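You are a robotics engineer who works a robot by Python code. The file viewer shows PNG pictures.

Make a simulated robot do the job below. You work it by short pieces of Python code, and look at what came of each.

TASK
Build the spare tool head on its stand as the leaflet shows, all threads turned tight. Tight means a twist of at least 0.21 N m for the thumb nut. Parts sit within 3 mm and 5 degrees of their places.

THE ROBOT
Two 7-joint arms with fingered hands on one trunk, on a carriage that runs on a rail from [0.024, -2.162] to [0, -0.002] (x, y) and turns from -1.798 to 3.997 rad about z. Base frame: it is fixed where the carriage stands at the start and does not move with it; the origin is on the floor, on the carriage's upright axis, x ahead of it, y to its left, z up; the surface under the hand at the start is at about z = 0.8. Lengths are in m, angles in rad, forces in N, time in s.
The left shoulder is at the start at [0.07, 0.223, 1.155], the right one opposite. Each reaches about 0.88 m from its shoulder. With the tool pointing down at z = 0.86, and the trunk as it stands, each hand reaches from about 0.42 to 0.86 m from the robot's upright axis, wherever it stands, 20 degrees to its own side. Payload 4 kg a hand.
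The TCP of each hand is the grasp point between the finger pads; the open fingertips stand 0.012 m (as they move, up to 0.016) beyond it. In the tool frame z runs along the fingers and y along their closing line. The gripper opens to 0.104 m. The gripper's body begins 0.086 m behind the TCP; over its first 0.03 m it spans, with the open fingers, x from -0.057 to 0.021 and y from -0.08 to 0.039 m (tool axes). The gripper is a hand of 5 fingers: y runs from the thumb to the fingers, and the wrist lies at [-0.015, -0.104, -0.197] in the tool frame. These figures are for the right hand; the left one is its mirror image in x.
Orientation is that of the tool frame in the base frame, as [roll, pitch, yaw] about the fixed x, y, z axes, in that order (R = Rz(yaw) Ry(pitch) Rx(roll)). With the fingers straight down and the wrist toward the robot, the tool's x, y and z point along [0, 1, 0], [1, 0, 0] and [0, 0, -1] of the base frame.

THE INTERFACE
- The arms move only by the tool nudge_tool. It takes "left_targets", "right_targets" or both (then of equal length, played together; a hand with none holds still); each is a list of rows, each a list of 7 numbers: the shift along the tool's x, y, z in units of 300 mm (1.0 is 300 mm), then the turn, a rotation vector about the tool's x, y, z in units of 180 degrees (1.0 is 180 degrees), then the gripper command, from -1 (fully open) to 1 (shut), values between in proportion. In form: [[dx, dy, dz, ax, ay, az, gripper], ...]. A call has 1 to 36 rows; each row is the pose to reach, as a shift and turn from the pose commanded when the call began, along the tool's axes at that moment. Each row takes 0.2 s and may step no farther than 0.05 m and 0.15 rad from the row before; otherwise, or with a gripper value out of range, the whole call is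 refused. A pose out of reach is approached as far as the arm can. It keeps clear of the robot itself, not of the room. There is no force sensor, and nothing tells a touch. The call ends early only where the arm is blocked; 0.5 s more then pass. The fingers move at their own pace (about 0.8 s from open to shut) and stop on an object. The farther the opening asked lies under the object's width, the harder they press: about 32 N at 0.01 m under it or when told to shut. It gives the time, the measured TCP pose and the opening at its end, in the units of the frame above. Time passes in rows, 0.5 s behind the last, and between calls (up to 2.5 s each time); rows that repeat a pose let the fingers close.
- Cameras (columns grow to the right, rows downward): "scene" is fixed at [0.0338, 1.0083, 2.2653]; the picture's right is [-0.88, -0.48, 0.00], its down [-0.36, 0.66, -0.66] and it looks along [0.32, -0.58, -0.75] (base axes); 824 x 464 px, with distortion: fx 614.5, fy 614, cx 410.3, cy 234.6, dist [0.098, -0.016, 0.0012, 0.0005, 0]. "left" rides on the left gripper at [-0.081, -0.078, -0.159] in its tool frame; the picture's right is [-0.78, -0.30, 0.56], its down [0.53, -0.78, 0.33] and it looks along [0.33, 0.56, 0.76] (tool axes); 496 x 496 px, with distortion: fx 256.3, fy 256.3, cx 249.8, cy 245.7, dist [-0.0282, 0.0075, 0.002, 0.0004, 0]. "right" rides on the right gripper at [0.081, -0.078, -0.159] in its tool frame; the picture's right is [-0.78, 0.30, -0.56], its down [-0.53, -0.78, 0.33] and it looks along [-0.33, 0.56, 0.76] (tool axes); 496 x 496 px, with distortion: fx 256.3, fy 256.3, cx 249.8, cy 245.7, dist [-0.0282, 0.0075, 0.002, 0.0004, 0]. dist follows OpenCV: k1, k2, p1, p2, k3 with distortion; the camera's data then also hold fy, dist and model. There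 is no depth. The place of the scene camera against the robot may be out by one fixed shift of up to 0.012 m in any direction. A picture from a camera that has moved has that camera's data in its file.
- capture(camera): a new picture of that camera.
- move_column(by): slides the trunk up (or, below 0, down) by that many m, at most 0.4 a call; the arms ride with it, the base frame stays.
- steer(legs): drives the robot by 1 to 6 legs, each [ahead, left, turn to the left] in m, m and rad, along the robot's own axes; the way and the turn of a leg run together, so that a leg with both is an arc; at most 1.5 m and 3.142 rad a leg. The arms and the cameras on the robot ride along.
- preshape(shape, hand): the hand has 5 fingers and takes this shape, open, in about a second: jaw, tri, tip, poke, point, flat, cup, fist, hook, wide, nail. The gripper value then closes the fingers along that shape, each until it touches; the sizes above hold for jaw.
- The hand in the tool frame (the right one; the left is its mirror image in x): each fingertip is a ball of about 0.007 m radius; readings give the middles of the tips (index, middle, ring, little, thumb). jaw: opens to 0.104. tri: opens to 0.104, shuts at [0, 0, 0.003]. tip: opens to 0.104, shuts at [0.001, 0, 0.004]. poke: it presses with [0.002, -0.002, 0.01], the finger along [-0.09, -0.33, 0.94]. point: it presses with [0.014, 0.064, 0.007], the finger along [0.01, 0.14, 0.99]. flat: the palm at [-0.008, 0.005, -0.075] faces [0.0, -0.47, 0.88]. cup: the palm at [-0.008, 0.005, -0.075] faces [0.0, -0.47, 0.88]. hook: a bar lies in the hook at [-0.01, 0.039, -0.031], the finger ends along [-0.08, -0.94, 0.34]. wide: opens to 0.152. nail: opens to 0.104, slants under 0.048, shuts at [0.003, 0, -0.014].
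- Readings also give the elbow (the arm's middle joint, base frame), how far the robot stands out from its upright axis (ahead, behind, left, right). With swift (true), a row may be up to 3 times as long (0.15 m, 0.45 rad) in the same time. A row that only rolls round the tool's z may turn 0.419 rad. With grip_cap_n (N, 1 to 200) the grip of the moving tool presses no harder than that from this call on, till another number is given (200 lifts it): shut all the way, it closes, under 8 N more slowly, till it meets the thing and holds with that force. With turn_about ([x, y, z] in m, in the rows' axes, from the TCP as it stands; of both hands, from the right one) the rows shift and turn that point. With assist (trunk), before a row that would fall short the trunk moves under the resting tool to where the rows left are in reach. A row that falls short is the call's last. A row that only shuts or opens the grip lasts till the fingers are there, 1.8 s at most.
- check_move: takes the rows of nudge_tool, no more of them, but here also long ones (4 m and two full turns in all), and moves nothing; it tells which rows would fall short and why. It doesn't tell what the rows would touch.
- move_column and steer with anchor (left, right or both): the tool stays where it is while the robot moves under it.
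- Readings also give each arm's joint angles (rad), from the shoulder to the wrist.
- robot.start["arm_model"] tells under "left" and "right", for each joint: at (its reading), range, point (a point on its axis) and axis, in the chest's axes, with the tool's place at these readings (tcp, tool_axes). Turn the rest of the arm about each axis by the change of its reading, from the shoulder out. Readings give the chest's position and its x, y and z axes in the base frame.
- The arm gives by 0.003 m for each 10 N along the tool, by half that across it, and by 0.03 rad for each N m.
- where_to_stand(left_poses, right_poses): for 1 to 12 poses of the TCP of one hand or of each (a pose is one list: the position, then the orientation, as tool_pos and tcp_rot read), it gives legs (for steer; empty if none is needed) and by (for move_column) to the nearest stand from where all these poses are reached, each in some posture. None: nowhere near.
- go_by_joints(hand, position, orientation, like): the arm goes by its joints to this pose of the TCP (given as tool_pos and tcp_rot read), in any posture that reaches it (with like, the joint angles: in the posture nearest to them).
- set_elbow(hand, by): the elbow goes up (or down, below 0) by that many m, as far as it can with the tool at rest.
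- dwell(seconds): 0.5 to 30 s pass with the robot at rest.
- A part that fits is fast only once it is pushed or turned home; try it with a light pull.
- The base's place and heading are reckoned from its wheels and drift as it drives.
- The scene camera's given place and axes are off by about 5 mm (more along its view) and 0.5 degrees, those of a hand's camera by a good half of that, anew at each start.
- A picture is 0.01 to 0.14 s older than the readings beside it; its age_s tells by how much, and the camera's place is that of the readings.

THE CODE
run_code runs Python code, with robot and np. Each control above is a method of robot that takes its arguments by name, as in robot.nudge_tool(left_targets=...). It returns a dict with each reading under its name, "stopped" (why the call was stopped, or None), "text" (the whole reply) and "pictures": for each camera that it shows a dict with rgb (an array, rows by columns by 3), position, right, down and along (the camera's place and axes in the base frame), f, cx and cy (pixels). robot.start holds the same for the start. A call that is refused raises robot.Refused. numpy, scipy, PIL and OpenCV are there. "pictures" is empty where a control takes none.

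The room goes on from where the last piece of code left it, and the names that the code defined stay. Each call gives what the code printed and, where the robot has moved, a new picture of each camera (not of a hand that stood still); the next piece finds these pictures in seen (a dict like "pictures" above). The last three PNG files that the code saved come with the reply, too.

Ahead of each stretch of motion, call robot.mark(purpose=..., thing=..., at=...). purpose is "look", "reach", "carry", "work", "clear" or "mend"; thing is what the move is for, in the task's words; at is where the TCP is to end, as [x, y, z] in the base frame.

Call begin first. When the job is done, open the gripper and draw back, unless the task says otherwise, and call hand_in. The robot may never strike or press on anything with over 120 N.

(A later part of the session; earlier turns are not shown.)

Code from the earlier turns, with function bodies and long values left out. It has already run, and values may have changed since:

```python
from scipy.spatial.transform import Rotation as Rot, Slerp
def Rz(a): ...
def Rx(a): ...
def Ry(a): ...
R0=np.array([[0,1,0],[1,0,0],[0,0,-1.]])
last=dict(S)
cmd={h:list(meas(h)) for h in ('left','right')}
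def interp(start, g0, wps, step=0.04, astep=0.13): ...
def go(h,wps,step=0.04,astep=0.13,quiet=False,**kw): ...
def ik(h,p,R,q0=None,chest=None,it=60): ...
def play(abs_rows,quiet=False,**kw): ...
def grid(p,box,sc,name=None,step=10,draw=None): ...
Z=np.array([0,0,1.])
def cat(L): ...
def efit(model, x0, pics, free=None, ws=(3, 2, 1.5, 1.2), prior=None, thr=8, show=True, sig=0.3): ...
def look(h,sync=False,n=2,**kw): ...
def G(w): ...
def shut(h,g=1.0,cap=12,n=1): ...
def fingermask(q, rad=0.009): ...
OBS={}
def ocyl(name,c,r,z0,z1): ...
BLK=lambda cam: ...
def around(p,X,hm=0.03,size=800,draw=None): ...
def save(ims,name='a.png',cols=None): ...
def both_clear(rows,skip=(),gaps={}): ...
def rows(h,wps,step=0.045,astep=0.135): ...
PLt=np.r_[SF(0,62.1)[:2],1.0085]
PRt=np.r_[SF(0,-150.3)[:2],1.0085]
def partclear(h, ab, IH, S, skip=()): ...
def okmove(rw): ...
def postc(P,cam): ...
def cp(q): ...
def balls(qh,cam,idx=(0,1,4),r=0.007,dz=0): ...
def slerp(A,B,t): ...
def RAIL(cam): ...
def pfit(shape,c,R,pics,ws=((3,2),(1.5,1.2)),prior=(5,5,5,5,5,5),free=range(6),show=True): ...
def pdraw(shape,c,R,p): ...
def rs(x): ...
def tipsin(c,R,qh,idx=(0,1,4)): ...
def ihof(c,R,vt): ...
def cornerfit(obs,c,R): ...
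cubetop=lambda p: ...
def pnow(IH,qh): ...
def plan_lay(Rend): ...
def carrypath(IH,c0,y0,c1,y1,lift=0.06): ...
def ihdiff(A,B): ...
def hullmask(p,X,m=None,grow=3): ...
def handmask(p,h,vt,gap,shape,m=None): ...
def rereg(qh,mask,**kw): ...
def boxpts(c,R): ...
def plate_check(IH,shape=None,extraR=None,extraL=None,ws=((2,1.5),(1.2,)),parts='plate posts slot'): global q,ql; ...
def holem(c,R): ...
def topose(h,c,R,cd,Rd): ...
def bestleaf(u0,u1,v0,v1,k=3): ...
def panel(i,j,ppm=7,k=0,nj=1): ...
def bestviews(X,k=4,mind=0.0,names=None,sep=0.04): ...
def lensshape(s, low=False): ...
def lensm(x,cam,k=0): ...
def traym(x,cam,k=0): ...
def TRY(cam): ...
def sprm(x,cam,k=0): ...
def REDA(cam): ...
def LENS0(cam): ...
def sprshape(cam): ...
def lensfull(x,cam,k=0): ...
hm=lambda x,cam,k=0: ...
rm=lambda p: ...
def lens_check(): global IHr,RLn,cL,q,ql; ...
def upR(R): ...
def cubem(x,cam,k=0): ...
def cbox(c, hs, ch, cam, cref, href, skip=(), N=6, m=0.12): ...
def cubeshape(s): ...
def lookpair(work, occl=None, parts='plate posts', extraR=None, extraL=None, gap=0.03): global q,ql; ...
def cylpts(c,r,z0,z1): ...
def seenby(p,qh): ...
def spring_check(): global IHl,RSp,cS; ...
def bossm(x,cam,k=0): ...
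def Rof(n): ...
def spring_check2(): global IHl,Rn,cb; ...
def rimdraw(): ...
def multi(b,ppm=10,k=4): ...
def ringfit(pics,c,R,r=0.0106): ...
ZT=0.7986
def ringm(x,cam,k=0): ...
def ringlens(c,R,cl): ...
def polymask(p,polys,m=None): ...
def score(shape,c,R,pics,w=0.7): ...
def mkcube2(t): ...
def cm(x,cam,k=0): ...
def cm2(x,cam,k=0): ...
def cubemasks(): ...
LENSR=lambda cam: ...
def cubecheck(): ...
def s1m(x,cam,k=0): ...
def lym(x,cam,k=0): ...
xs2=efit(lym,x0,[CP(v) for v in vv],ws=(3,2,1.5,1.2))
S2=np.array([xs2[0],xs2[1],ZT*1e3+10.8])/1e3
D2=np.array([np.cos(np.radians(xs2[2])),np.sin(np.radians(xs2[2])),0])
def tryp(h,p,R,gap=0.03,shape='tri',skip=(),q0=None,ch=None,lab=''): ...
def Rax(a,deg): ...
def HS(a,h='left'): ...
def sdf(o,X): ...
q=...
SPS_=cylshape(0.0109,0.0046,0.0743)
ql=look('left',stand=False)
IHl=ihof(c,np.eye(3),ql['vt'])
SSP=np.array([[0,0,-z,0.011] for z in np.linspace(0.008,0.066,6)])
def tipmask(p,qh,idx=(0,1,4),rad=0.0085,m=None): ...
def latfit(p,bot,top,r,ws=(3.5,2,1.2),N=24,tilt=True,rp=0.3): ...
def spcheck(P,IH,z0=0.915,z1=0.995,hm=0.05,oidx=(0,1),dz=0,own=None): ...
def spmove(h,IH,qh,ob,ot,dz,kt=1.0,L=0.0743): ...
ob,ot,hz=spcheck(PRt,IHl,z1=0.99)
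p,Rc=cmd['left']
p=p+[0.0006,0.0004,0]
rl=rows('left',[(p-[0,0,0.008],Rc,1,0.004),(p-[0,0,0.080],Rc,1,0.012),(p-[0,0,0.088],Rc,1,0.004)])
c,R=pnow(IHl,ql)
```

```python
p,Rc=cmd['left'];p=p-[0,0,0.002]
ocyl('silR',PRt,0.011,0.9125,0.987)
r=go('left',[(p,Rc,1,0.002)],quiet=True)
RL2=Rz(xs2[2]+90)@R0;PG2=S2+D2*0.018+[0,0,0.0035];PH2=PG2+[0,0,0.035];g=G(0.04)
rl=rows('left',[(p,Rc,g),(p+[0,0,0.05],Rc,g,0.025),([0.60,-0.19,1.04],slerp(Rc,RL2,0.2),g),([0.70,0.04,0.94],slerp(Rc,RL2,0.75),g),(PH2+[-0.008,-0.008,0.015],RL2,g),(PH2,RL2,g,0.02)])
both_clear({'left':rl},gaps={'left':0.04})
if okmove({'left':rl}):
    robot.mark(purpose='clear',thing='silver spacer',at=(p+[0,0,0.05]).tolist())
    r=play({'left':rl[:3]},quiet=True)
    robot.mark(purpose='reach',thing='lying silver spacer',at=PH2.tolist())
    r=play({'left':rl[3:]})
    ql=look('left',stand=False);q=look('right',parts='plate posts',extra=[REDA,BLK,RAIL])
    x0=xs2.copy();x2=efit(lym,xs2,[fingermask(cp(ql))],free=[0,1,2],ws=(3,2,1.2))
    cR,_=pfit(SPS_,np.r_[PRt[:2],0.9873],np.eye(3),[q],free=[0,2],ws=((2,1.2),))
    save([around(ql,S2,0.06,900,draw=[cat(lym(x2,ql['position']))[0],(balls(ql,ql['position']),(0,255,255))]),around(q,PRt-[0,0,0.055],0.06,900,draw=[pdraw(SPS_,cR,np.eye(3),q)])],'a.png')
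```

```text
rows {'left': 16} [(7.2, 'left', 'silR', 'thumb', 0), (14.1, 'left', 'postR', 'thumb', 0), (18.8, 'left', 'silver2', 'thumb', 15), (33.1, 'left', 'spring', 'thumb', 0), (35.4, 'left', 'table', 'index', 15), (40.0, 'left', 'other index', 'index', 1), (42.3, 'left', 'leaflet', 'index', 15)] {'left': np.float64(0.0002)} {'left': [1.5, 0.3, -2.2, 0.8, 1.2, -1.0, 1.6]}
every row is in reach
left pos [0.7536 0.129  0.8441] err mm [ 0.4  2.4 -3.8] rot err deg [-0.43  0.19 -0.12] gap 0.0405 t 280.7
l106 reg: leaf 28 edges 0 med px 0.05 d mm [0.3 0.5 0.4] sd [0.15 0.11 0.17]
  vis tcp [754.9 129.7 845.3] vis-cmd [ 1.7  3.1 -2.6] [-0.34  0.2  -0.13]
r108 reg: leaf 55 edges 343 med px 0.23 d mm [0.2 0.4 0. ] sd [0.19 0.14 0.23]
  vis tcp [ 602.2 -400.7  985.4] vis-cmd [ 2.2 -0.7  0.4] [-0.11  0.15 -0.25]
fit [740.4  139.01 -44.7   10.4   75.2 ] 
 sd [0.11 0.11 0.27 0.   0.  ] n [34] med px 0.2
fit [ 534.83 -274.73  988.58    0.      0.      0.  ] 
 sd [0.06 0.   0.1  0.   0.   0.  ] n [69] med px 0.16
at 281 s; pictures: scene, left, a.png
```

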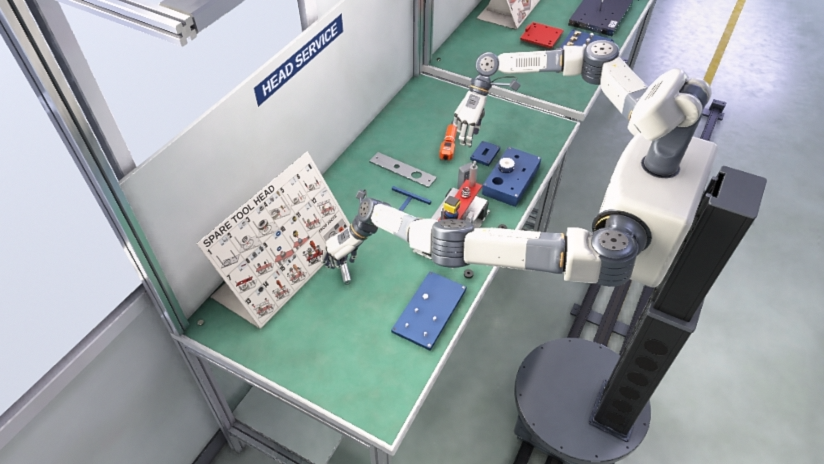

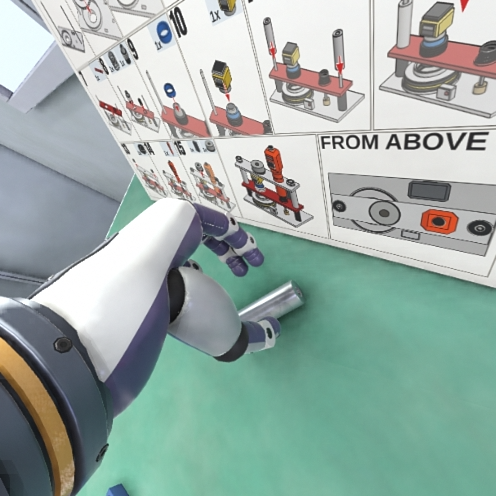

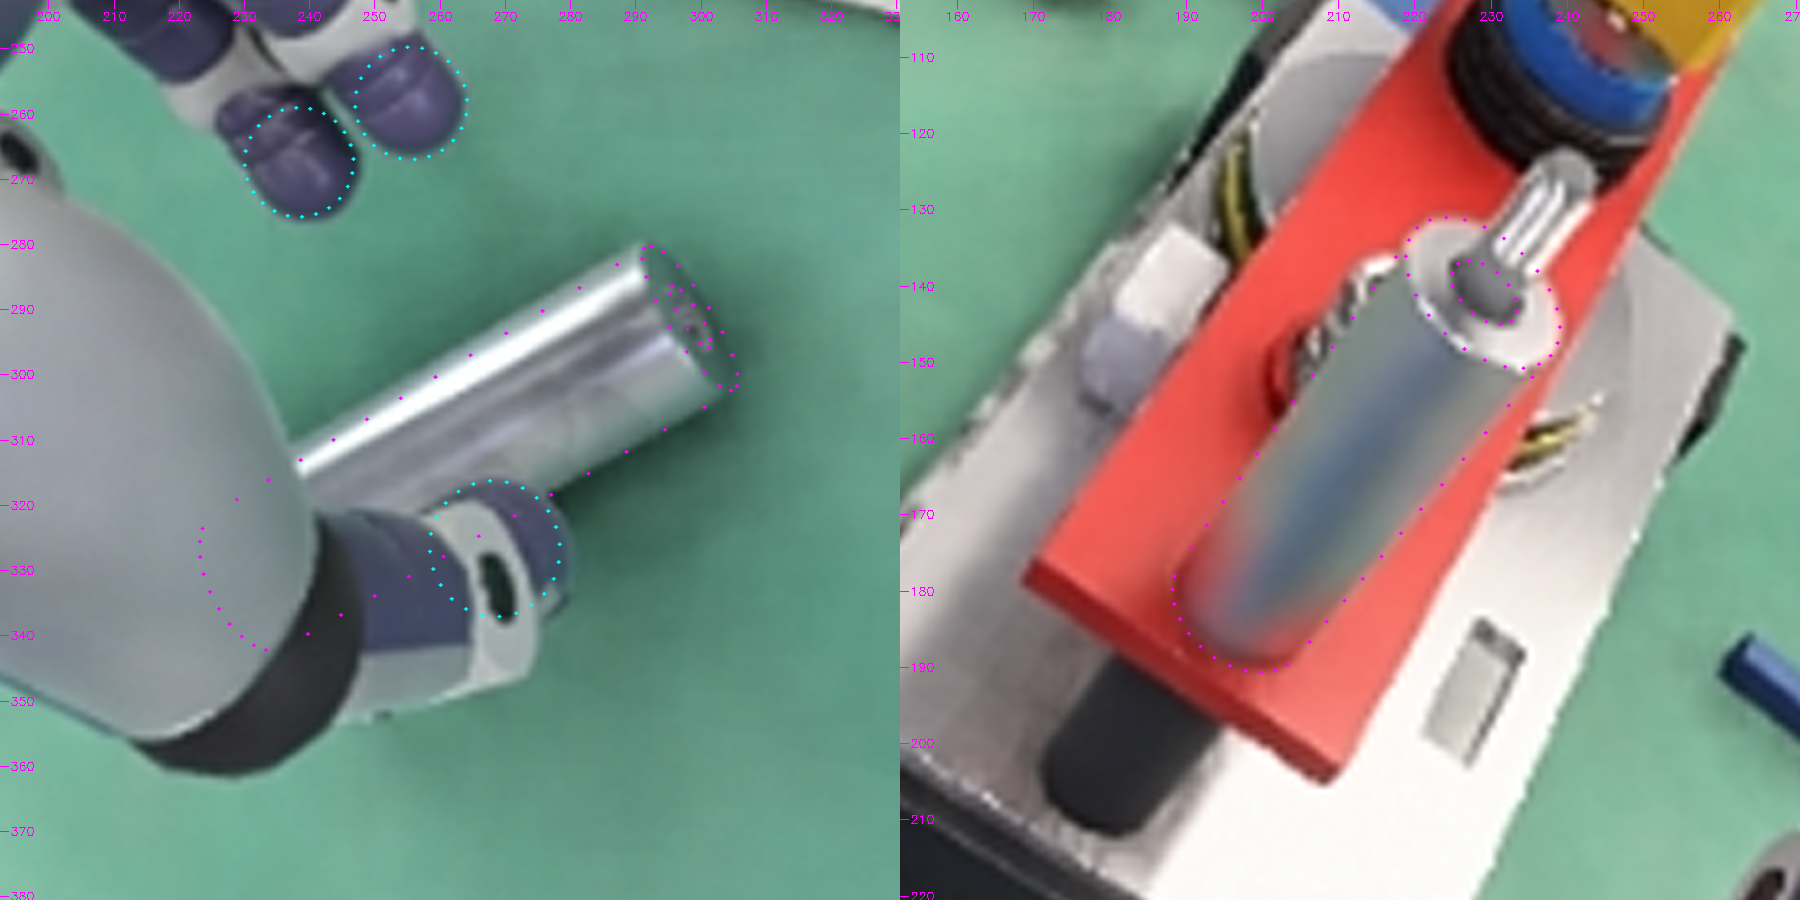

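```python
ql_leaf=ql
S2v=np.array([740.5,139.25,ZT*1e3+10.8])/1e3;D2=np.array([np.cos(np.radians(-45.7)),np.sin(np.radians(-45.7)),0])
RL2=Rz(-45.7+90)@R0@Rx(-1.5);PG2=S2v+D2*0.0185+[0,0,0.004]
# aim with only half of the present lag counted
off=(ql['vt'][0]-ql['cmd'][0]);p=PG2+[0,0,0.005]-np.array([1.3,1.0,0])/1e3
r=go('left',[(p+[0,0,0.008],RL2,G(0.038),0.012),(p,RL2,G(0.036),0.008)])
ql=look('left',stand=False)
tipsin(S2v,Rz(-45.7),ql)
save([grid(ql_leaf,(220,120,496,290),7,step=0)],'a.png')
save([grid(ql,(220,90,496,260),7,step=0)],'b.png')
```

```text
left pos [0.7538 0.1258 0.816 ] err mm [ 1.7  0.8 -2.4] rot err deg [-0.02 -0.06 -0.02] gap 0.0354 t 281.7
l107 reg: leaf 26 edges 0 med px 0.07 d mm [ 0.9 -0.2  0.4] sd [0.15 0.1  0.17]
  vis tcp [754.3 126.2 817.3] vis-cmd [ 2.1  1.2 -1.1] [-0.08 -0.12  0.04]
tips in the part frame [[27.8, 26.4, 3.4], [11.3, 26.8, 4.8], [19.1, -24.9, 4.2]]
at 282 s; pictures: scene, left, a.png, b.png
```

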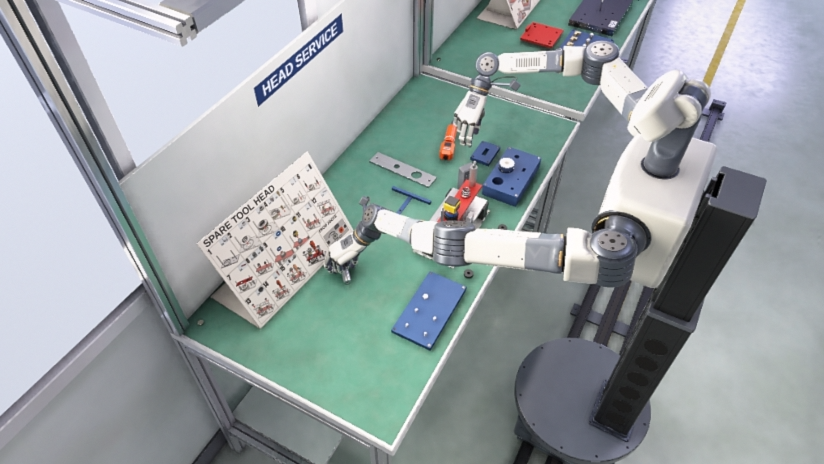

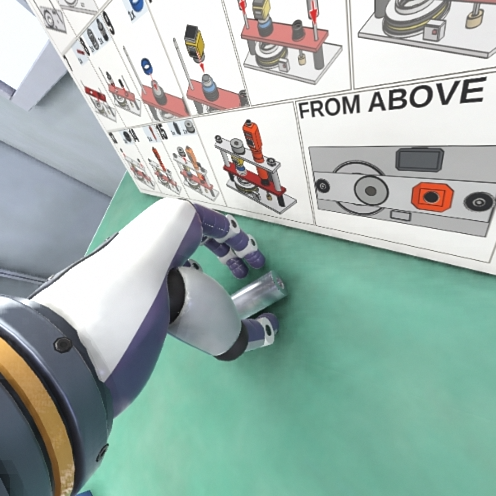

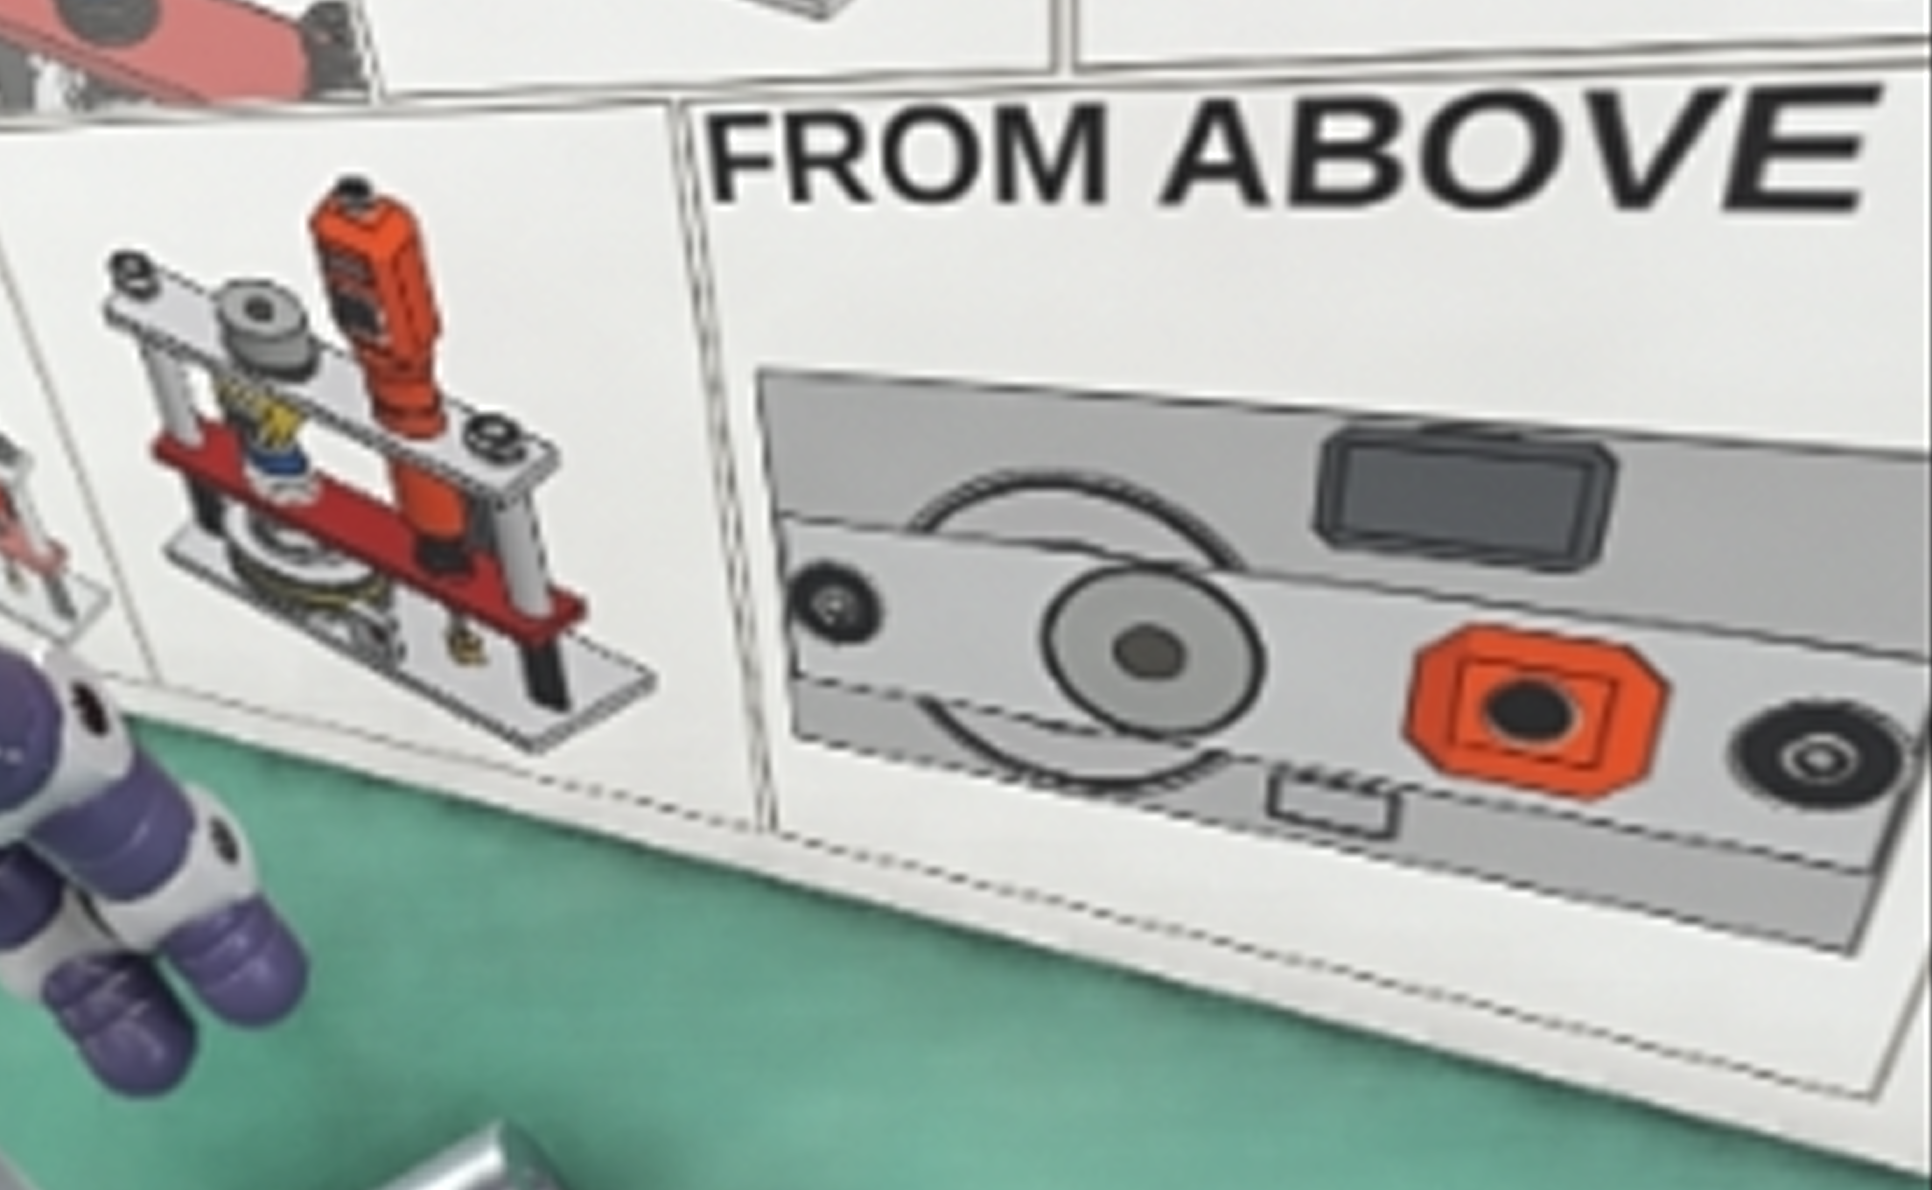

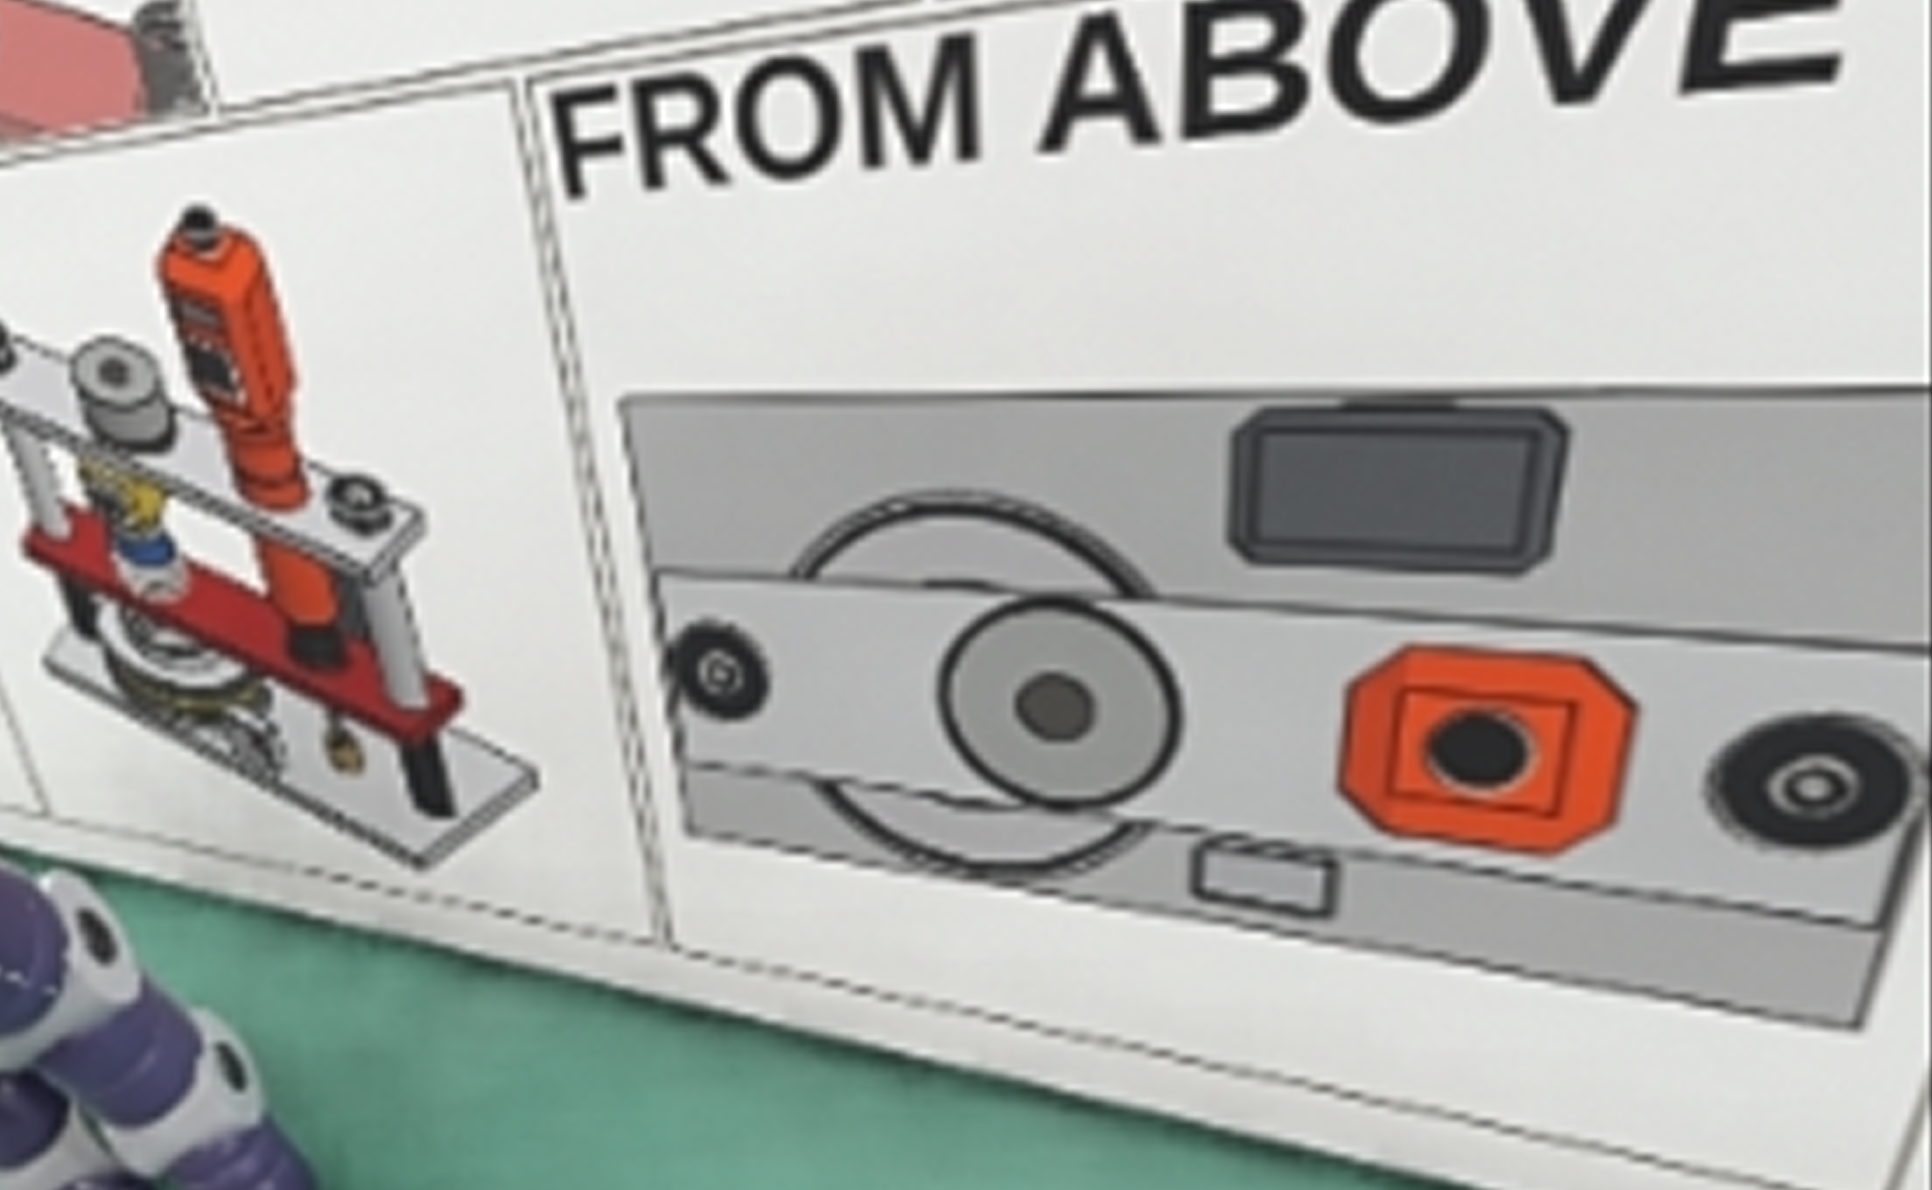

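```python
p,Rc=cmd['left'];p=p+Rz(-45.7)@np.array([-0.0005,-0.0008,-0.0036])
r=go('left',[(p,Rc,G(0.032),0.004)],quiet=True)
shut('left',1.0,14)
ql=look('left',stand=False)
RS2=np.c_[Z,np.cross(-D2*-1,Z)*1,D2];RS2=np.c_[np.cross(Z,D2),Z,D2];print(np.linalg.det(RS2))
c,R=pfit(SPS_,S2v+D2*0.03715,RS2,[fingermask(cp(ql))],free=[0,1,5],ws=((3,2),(1.2,)));tipsin(c,R,ql)
save([around(ql,S2,0.06,900,draw=[pdraw(SPS_,c,R,ql),(balls(ql,ql['position']),(0,255,255))])],'a.png')
```

```text
left pos [0.7516 0.1248 0.8136] err mm [ 0.4  0.  -1.2] rot err deg [-0.02 -0.06 -0.02] gap 0.0169 t 283.8
[[-0.0079, 0.0142, 0.0043], [0.0081, 0.0142, 0.0045], [-0.0003, -0.0168, 0.0036]]
l108 reg: leaf 26 edges 0 med px 0.06 d mm [ 0.5 -1.1  1.3] sd [0.15 0.1  0.17]
  vis tcp [753.1 125.8 814.3] vis-cmd [ 1.9  1.  -0.5] [-0.08 -0.1   0.05]
1.0
fit [765.52 110.8  809.4    0.     0.    -0.11] 
 sd [0.11 0.13 0.   0.   0.   0.37] n [33] med px 0.22
tips in the part frame [[15.5, 1.0, -12.1], [14.8, 0.8, -28.1], [-15.8, 0.9, -18.5]]
at 284 s; pictures: scene, left, a.png
```

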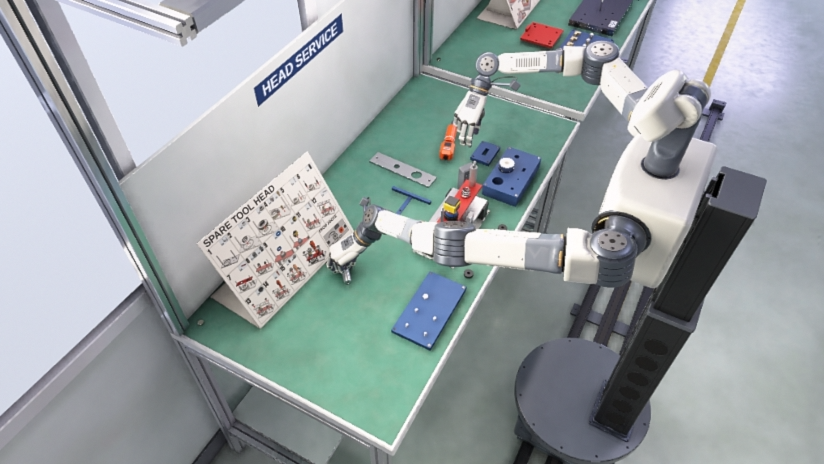

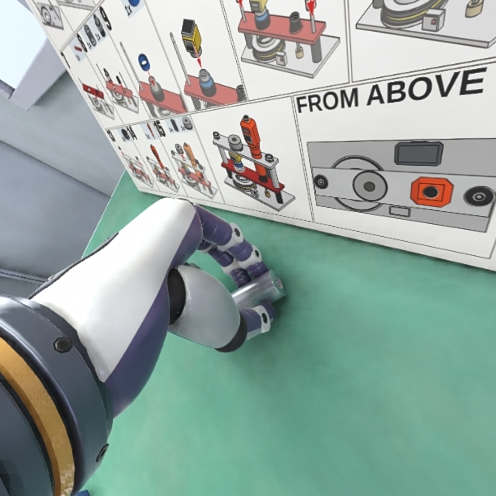

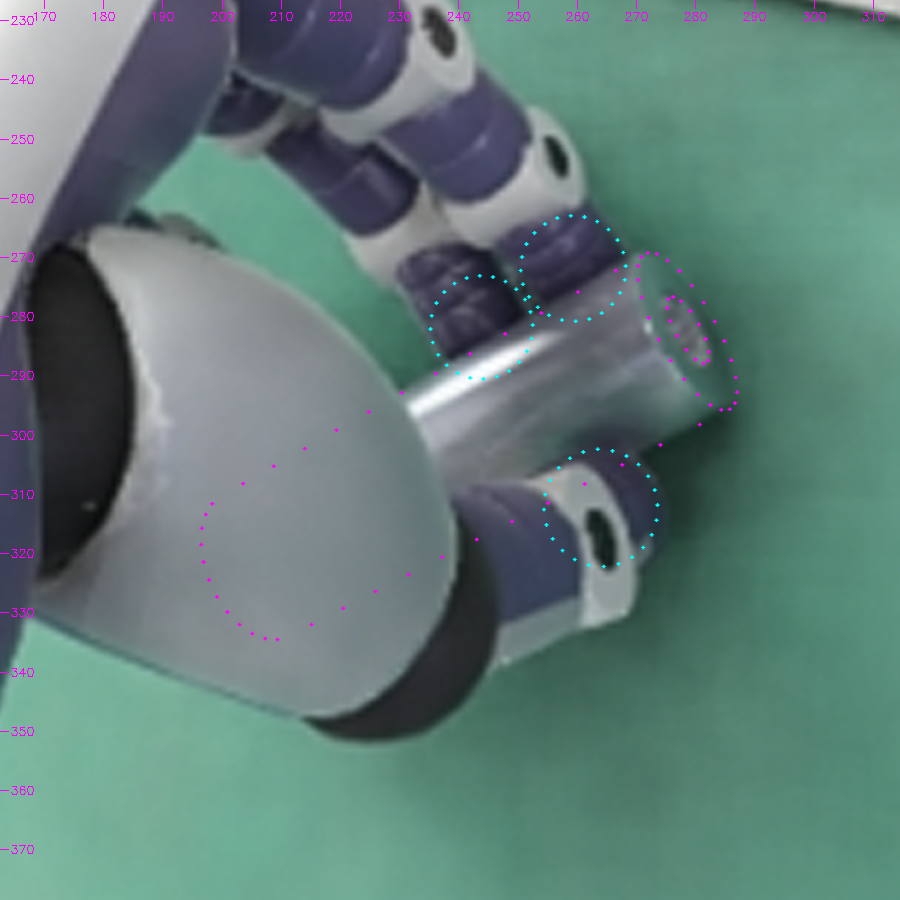

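```python
IHl=ihof(c,R,ql['vt']);del OBS['silver2'];print(IHl)
p0,Rc=cmd['left']
Rh=HS(-55);Rt=upR(Rh@IHl[1])@IHl[1].T
pt=PLt+[0,0,0.005+0.0743]-Rt@IHl[0]-np.array([0,0.001,0]);print(pt)
rl=rows('left',[(p0+[-0.001,0,0.02],Rc,1,0.008),([0.72,0.11,0.90],slerp(Rc,Rt,0.12),1),([0.63,0.06,1.02],slerp(Rc,Rt,0.7),1),(pt+[0.02,0.035,0.012],Rt,1),(pt+[0,0,0.006],Rt,1,0.025),(pt,Rt,1,0.01)])
both_clear({'left':rl},gaps={'left':0.02});partclear('left',rl,IHl,SSP);okmove({'left':rl})
```

```text
(array([-0.0194, -0.0017,  0.0049]), array([[-0.0395, -0.0022, -0.9992],
       [ 0.9989,  0.0264, -0.0396],
       [ 0.0265, -0.9996,  0.0012]]))
[ 0.53   -0.0588  1.0684]
rows {'left': 19} [(4.1, 'left', 'table', 'thumb', 0), (34.4, 'left', 'leaflet', 'index', 0), (35.5, 'left', 'postL', 'little', 18), (84.7, 'left', 'cube', 'little', 18), (108.2, 'left', 'red', 'little', 18), (113.2, 'left', 'lenstop', 'little', 18), (129.9, 'left', 'spL', 'little', 16)] {'left': np.float64(0.0001)} {'left': [0.5, 0.9, -0.9, 2.3, -0.5, -0.8, 2.9]}
left part clearance [(1.8, 'postL', 18), (2.1, 'table', 0), (40.6, 'leaflet', 0), (48.0, 'cube', 18), (78.3, 'lenstop', 18)]
every row is in reach
at 284 s; pictures: scene
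```

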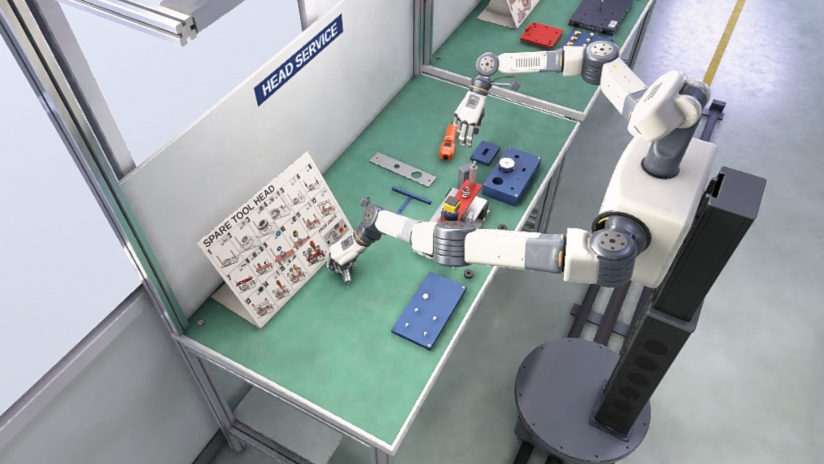

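```python
def trace(h,rw,every=2):
    qq=np.array(last[h+'_joint angles']);prev=cmd[h]
    for i,(p,R,g) in enumerate(rw):
        for t in(0.25,0.5,0.75,1): qq,e=ik(h,prev[0]*(1-t)+p*t,slerp(prev[1],R,t),qq)
        prev=(p,R)
        if i%every==0 or i==len(rw)-1: print(i,qq.round(2),round(e*1e3,1))
dn=interp((pt,Rt),1,[(pt-[0,0,0.102],Rt,1,0.02)])
okmove({'left':rl+dn});trace('left',rl+dn,3)
# alternative: keep the wrist on the other branch by yawing first
rl2=rows('left',[(p0+[-0.001,0,0.02],Rc,1,0.008),([0.72,0.11,0.90],Rz(-15)@Rc,1),([0.66,0.08,0.98],Rz(-35)@Rc@Ry(-35),1),([0.59,0.02,1.06],Rz(-22)@Rc@Ry(-72),1),(pt+[0.015,0.025,0.012],Rt,1),(pt+[0,0,0.006],Rt,1,0.025),(pt,Rt,1,0.01)])
print(len(rl2),(Rc@Ry(-90))[:,2]);okmove({'left':rl2+dn});trace('left',rl2+dn,3)
print(last['left_joint angles'],last['left_elbow'])
```

```text
every row is in reach
0 [ 1.44  0.29 -2.14  0.78  1.15 -0.95  1.63] 0.0
3 [ 1.58  0.44 -2.15  1.08  1.09 -0.97  1.79] 0.0
6 [ 1.7   0.74 -2.09  1.57  0.83 -0.86  2.15] 0.0
9 [ 1.61  0.99 -1.95  1.86  0.44 -0.73  2.53] 0.0
12 [ 1.32  1.14 -1.69  2.08 -0.06 -0.7   2.97] 0.0
15 [ 0.49  0.97 -0.88  2.26 -0.42 -0.74  2.97] 0.2
18 [ 0.46  0.87 -0.93  2.3  -0.49 -0.83  2.92] 0.0
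21 [ 0.29  0.8  -0.86  2.19 -0.67 -0.71  2.97] 0.1
24 [ 0.09  0.67 -0.71  2.07 -0.82 -0.54  2.97] 0.2
23 [ 0.6984 -0.7157 -0.    ]
every row is in reach
0 [ 1.44  0.29 -2.14  0.78  1.15 -0.95  1.63] 0.0
3 [ 1.58  0.42 -2.16  1.06  1.11 -0.96  1.63] 0.0
6 [ 1.72  0.68 -2.13  1.44  1.05 -0.77  1.57] 0.2
9 [ 1.74  0.9  -2.08  1.59  1.19 -0.45  1.39] 0.0
12 [ 1.62  1.08 -1.91  1.77  0.99 -0.29  1.64] 0.0
15 [ 1.11  1.18 -1.36  1.98  0.37 -0.32  2.29] 0.0
18 [ 0.55  1.03 -0.88  2.22 -0.25 -0.62  2.83] 0.0
21 [ 0.43  0.85 -0.88  2.31 -0.46 -0.83  2.87] 0.0
24 [ 0.34  0.82 -0.88  2.23 -0.61 -0.75  2.95] 0.1
27 [ 0.15  0.72 -0.76  2.11 -0.77 -0.6   2.97] 0.1
28 [ 0.09  0.67 -0.71  2.07 -0.82 -0.54  2.97] 0.2
[1.428, 0.283, -2.143, 0.752, 1.155, -0.937, 1.627] [0.3976, 0.1523, 1.1605]
at 284 s; pictures: scene
```

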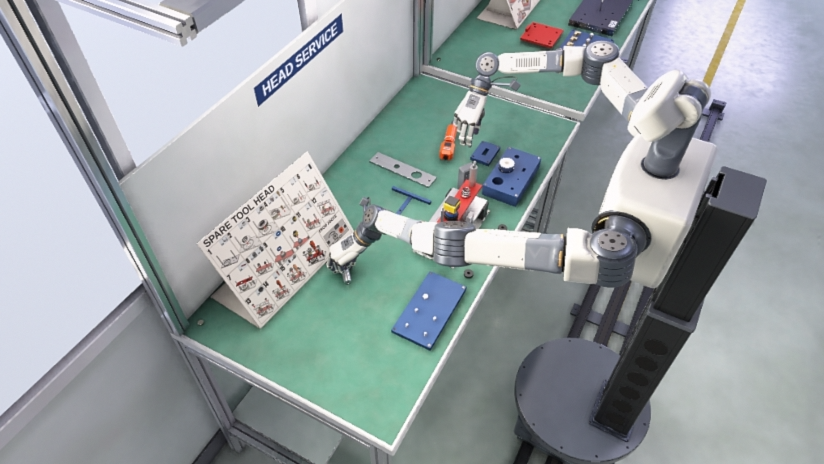

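```python
Rh=HS(-63);Rt=upR(Rh@IHl[1])@IHl[1].T
pt=PLt+[0,0,0.005+0.0743]-Rt@IHl[0]-np.array([0,0.001,0])
rl=rows('left',[(p0+[-0.001,0,0.02],Rc,1,0.008),([0.72,0.11,0.90],slerp(Rc,Rt,0.12),1),([0.63,0.06,1.02],slerp(Rc,Rt,0.7),1),(pt+[0.02,0.035,0.012],Rt,1),(pt+[0,0,0.006],Rt,1,0.025),(pt,Rt,1,0.01)])
dn=interp((pt,Rt),1,[(pt-[0,0,0.102],Rt,1,0.02)])
trace('left',rl+dn,4);both_clear({'left':rl+dn},gaps={'left':0.02},skip=('postL',))
if okmove({'left':rl+dn}):
    robot.mark(purpose='carry',thing='silver spacer',at=pt.tolist())
    r=play({'left':rl});print(last['left_joint angles'],last['left_elbow'])
    lookpair('left',occl=[cylpts(PLt,0.013,1.01,1.09),cylpts(PRt,0.012,0.91,0.99)])
    c,R=pnow(IHl,ql)
    save([around(p,PLt+[0,0,0.025],0.07,900,draw=[pdraw(SPS_,c,R,p),(postc(PLt,p['position']),(0,255,255))]) for p in (ql,q)],'a.png')
```

```text
0 [ 1.44  0.29 -2.14  0.78  1.15 -0.95  1.63] 0.0
4 [ 1.65  0.54 -2.13  1.28  1.05 -0.95  1.87] 0.0
8 [ 1.66  0.93 -2.    1.75  0.67 -0.69  2.28] 0.0
12 [ 1.3   1.17 -1.64  2.02  0.   -0.5   2.88] 0.0
16 [ 0.47  0.98 -0.85  2.23 -0.38 -0.56  2.94] 0.1
20 [ 0.35  0.89 -0.84  2.19 -0.55 -0.54  2.97] 0.1
24 [ 0.11  0.72 -0.67  2.03 -0.75 -0.34  2.97] 0.1
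rows {'left': 25} [(4.1, 'left', 'table', 'thumb', 0), (21.5, 'left', 'red', 'little', 24), (26.6, 'left', 'cube', 'thumb', 24), (29.9, 'left', 'spL', 'little', 24), (34.4, 'left', 'leaflet', 'index', 0), (39.0, 'left', 'bluering', 'thumb', 24), (41.5, 'left', 'lenstop', 'thumb', 24)] {'left': np.float64(0.0002)} {'left': [0.1, 0.7, -0.7, 2.0, -0.8, -0.3, 3.0]}
every row is in reach
left pos [ 0.5297 -0.0593  1.0689] err mm [-0.9 -0.8  0.5] rot err deg [-0.07 -0.23 -0.27] gap 0.0159 t 288.1
[0.375, 0.892, -0.784, 2.255, -0.36, -0.579, 2.817] [0.1618, 0.3291, 1.0161]
r109 reg: leaf 56 edges 284 med px 0.18 d mm [-0.3  0.4  0.7] sd [0.19 0.15 0.25]
  vis tcp [ 601.9 -400.7  985.9] vis-cmd [ 1.9 -0.7  0.9] [-0.15  0.14 -0.28]
l109 reg: leaf 66 edges 161 med px 0.11 d mm [-0.1 -0.1  0.3] sd [0.13 0.34 0.26]
  vis tcp [ 529.1  -57.4 1068.8] vis-cmd [-1.6  1.1  0.4] [ 0.05 -0.15 -0.15]
at 288 s; pictures: scene, left, a.png
```

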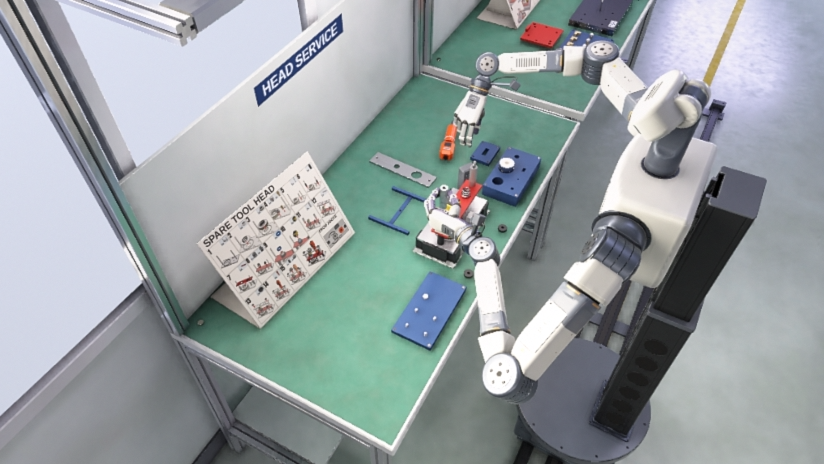

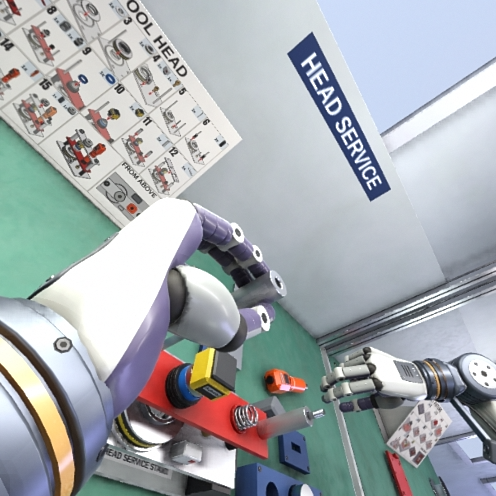

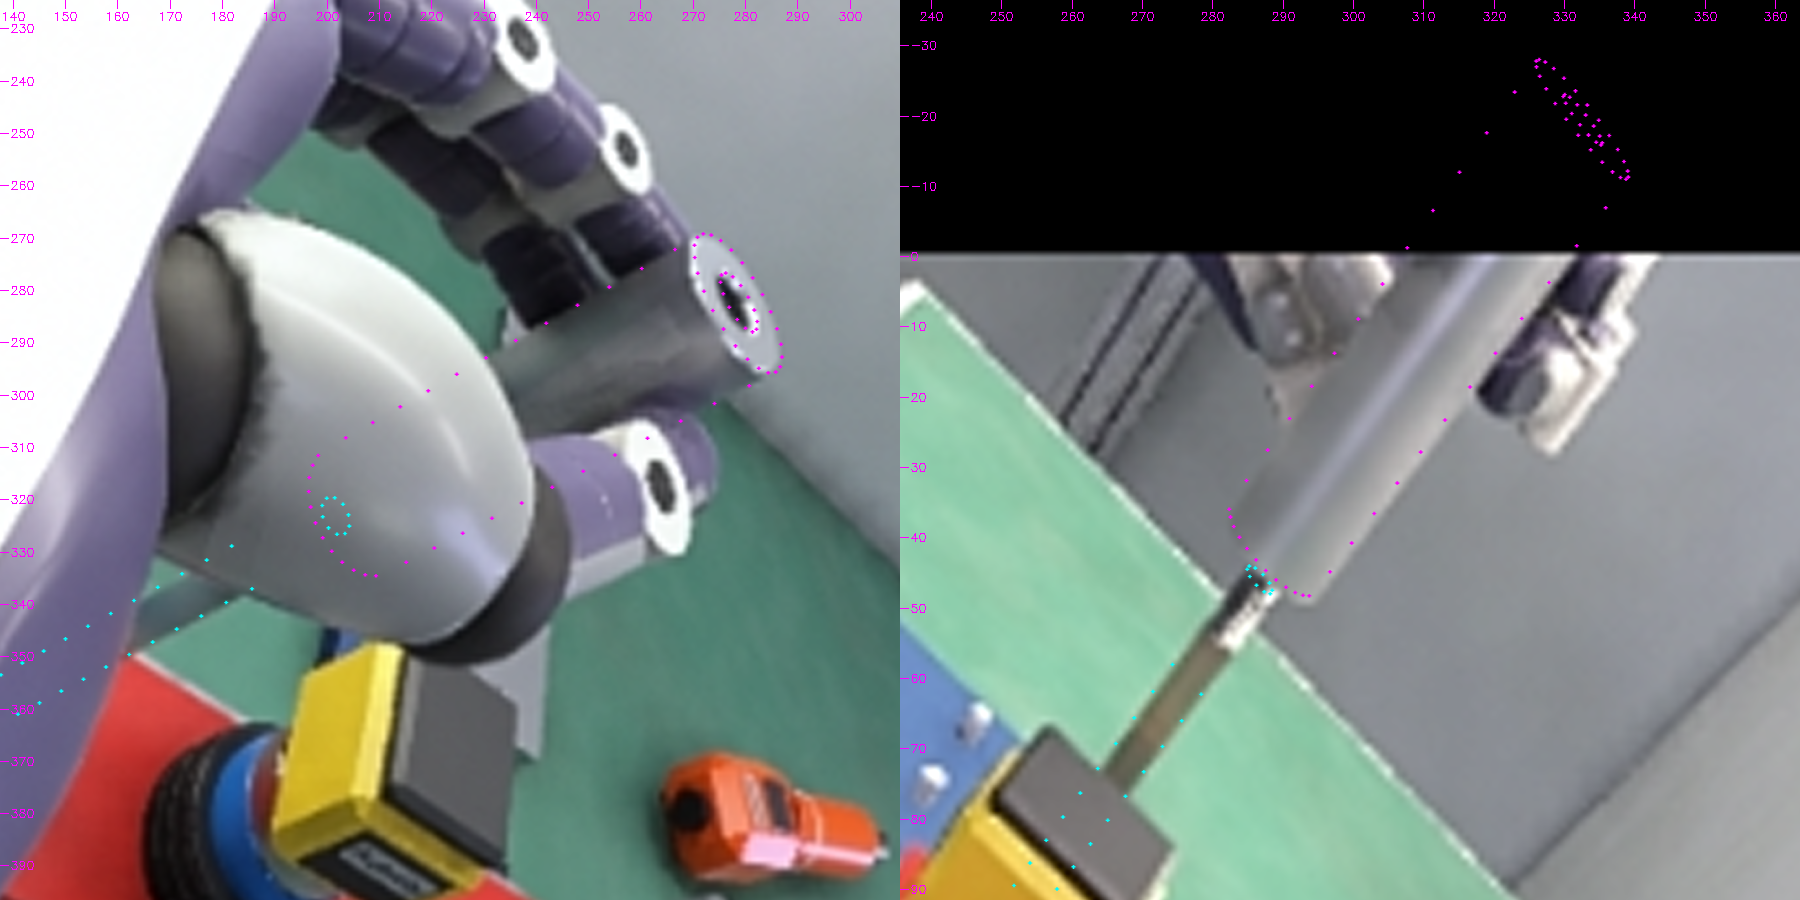

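```python
def ownHS():
    return polymask(ql,[[(100,200),(205,200),(205,265),(228,285),(236,300),(240,308),(258,303),(272,301),(276,335),(235,355),(212,350),(186,339),(168,331),(163,350),(150,400),(100,400)]])
ob,ot,hz=spcheck(PLt,IHl,z0=0.964,z1=0.994,hm=0.06,oidx=(0,1,4),own=ownHS(),dz=0.0)
```

```text
n [0.62 0.78] spacer [-0.29  0.43 11.01] post [-0.56  0.    3.76] off bottom -0.50 top -0.24
 n [-1.    0.02] spacer [-1.13  0.25 10.99] post [-0.42  0.    3.83] off bottom 0.73 top 1.17
bottom off [-0.73 -0.06] top off [-1.16  0.62] bottom z-post top 5.4 tilt [-0.33  0.52]
at 288 s; pictures: a.png
```

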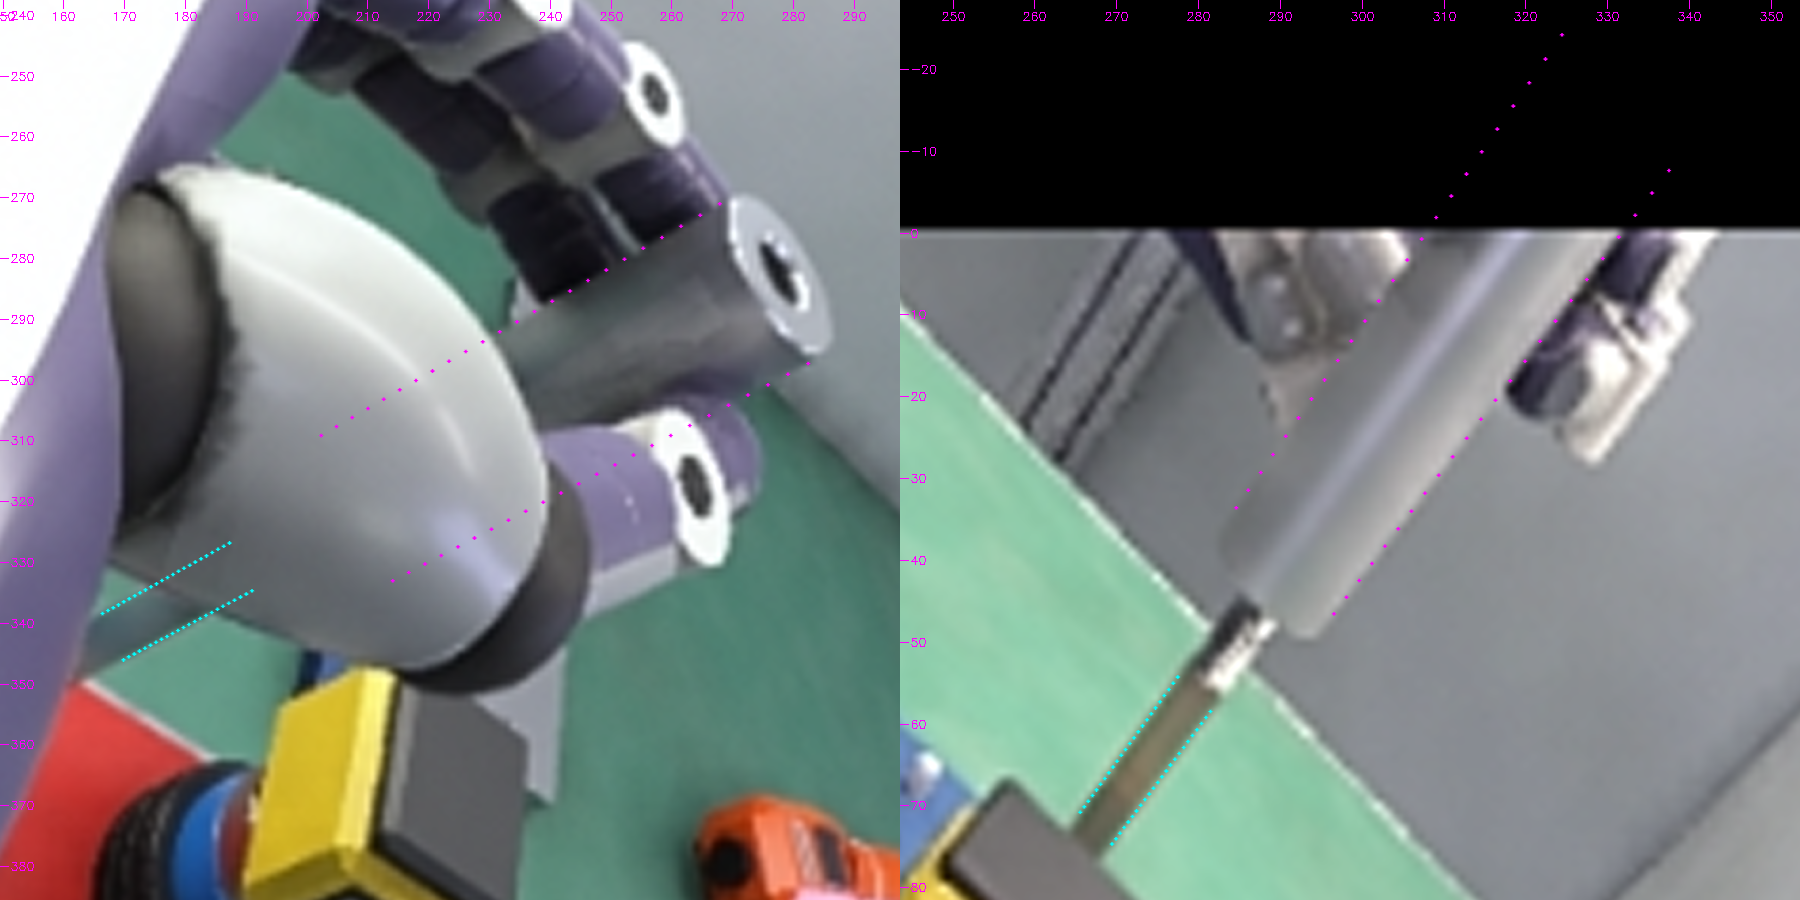

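```python
p,Rc=spmove('left',IHl,ql,ob*0.5,ob*0.5+(ot-ob),-0.0032,0.6)
r=go('left',[(p,Rc,1,0.002)])
lookpair('left',occl=[cylpts(PLt,0.013,1.01,1.09),cylpts(PRt,0.012,0.91,0.99)])
ob,ot,hz=spcheck(PLt,IHl,z0=0.964,z1=0.994,hm=0.06,oidx=(0,1,4),own=ownHS(),dz=0.0)
```

```text
left pos [ 0.5309 -0.0599  1.0646] err mm [-0.3 -1.1 -0.6] rot err deg [-0.23  0.3  -0.28] gap 0.0154 t 288.9
r110 reg: leaf 56 edges 281 med px 0.18 d mm [-0.2  0.5  0.7] sd [0.2  0.15 0.25]
  vis tcp [ 602.  -400.9  985.8] vis-cmd [ 2.  -0.9  0.8] [-0.13  0.14 -0.27]
l110 reg: leaf 66 edges 153 med px 0.1 d mm [-0.5 -0.6 -1.6] sd [0.12 0.26 0.24]
  vis tcp [ 531.   -58.1 1063.1] vis-cmd [-0.2  0.7 -2.1] [-0.02  0.24 -0.13]
 n [0.62 0.78] spacer [-0.41  0.63 10.98] post [-0.31  0.    3.68] off bottom -0.35 top 0.33
 n [-1.    0.03] spacer [-0.38 -0.51 11.  ] post [-0.47  0.    3.83] off bottom 0.19 top -0.89
bottom off [-0.2  -0.29] top off [ 0.88 -0.28] bottom z-post top -0.3 tilt [0.83 0.01]
at 289 s; pictures: scene, left, a.png
```

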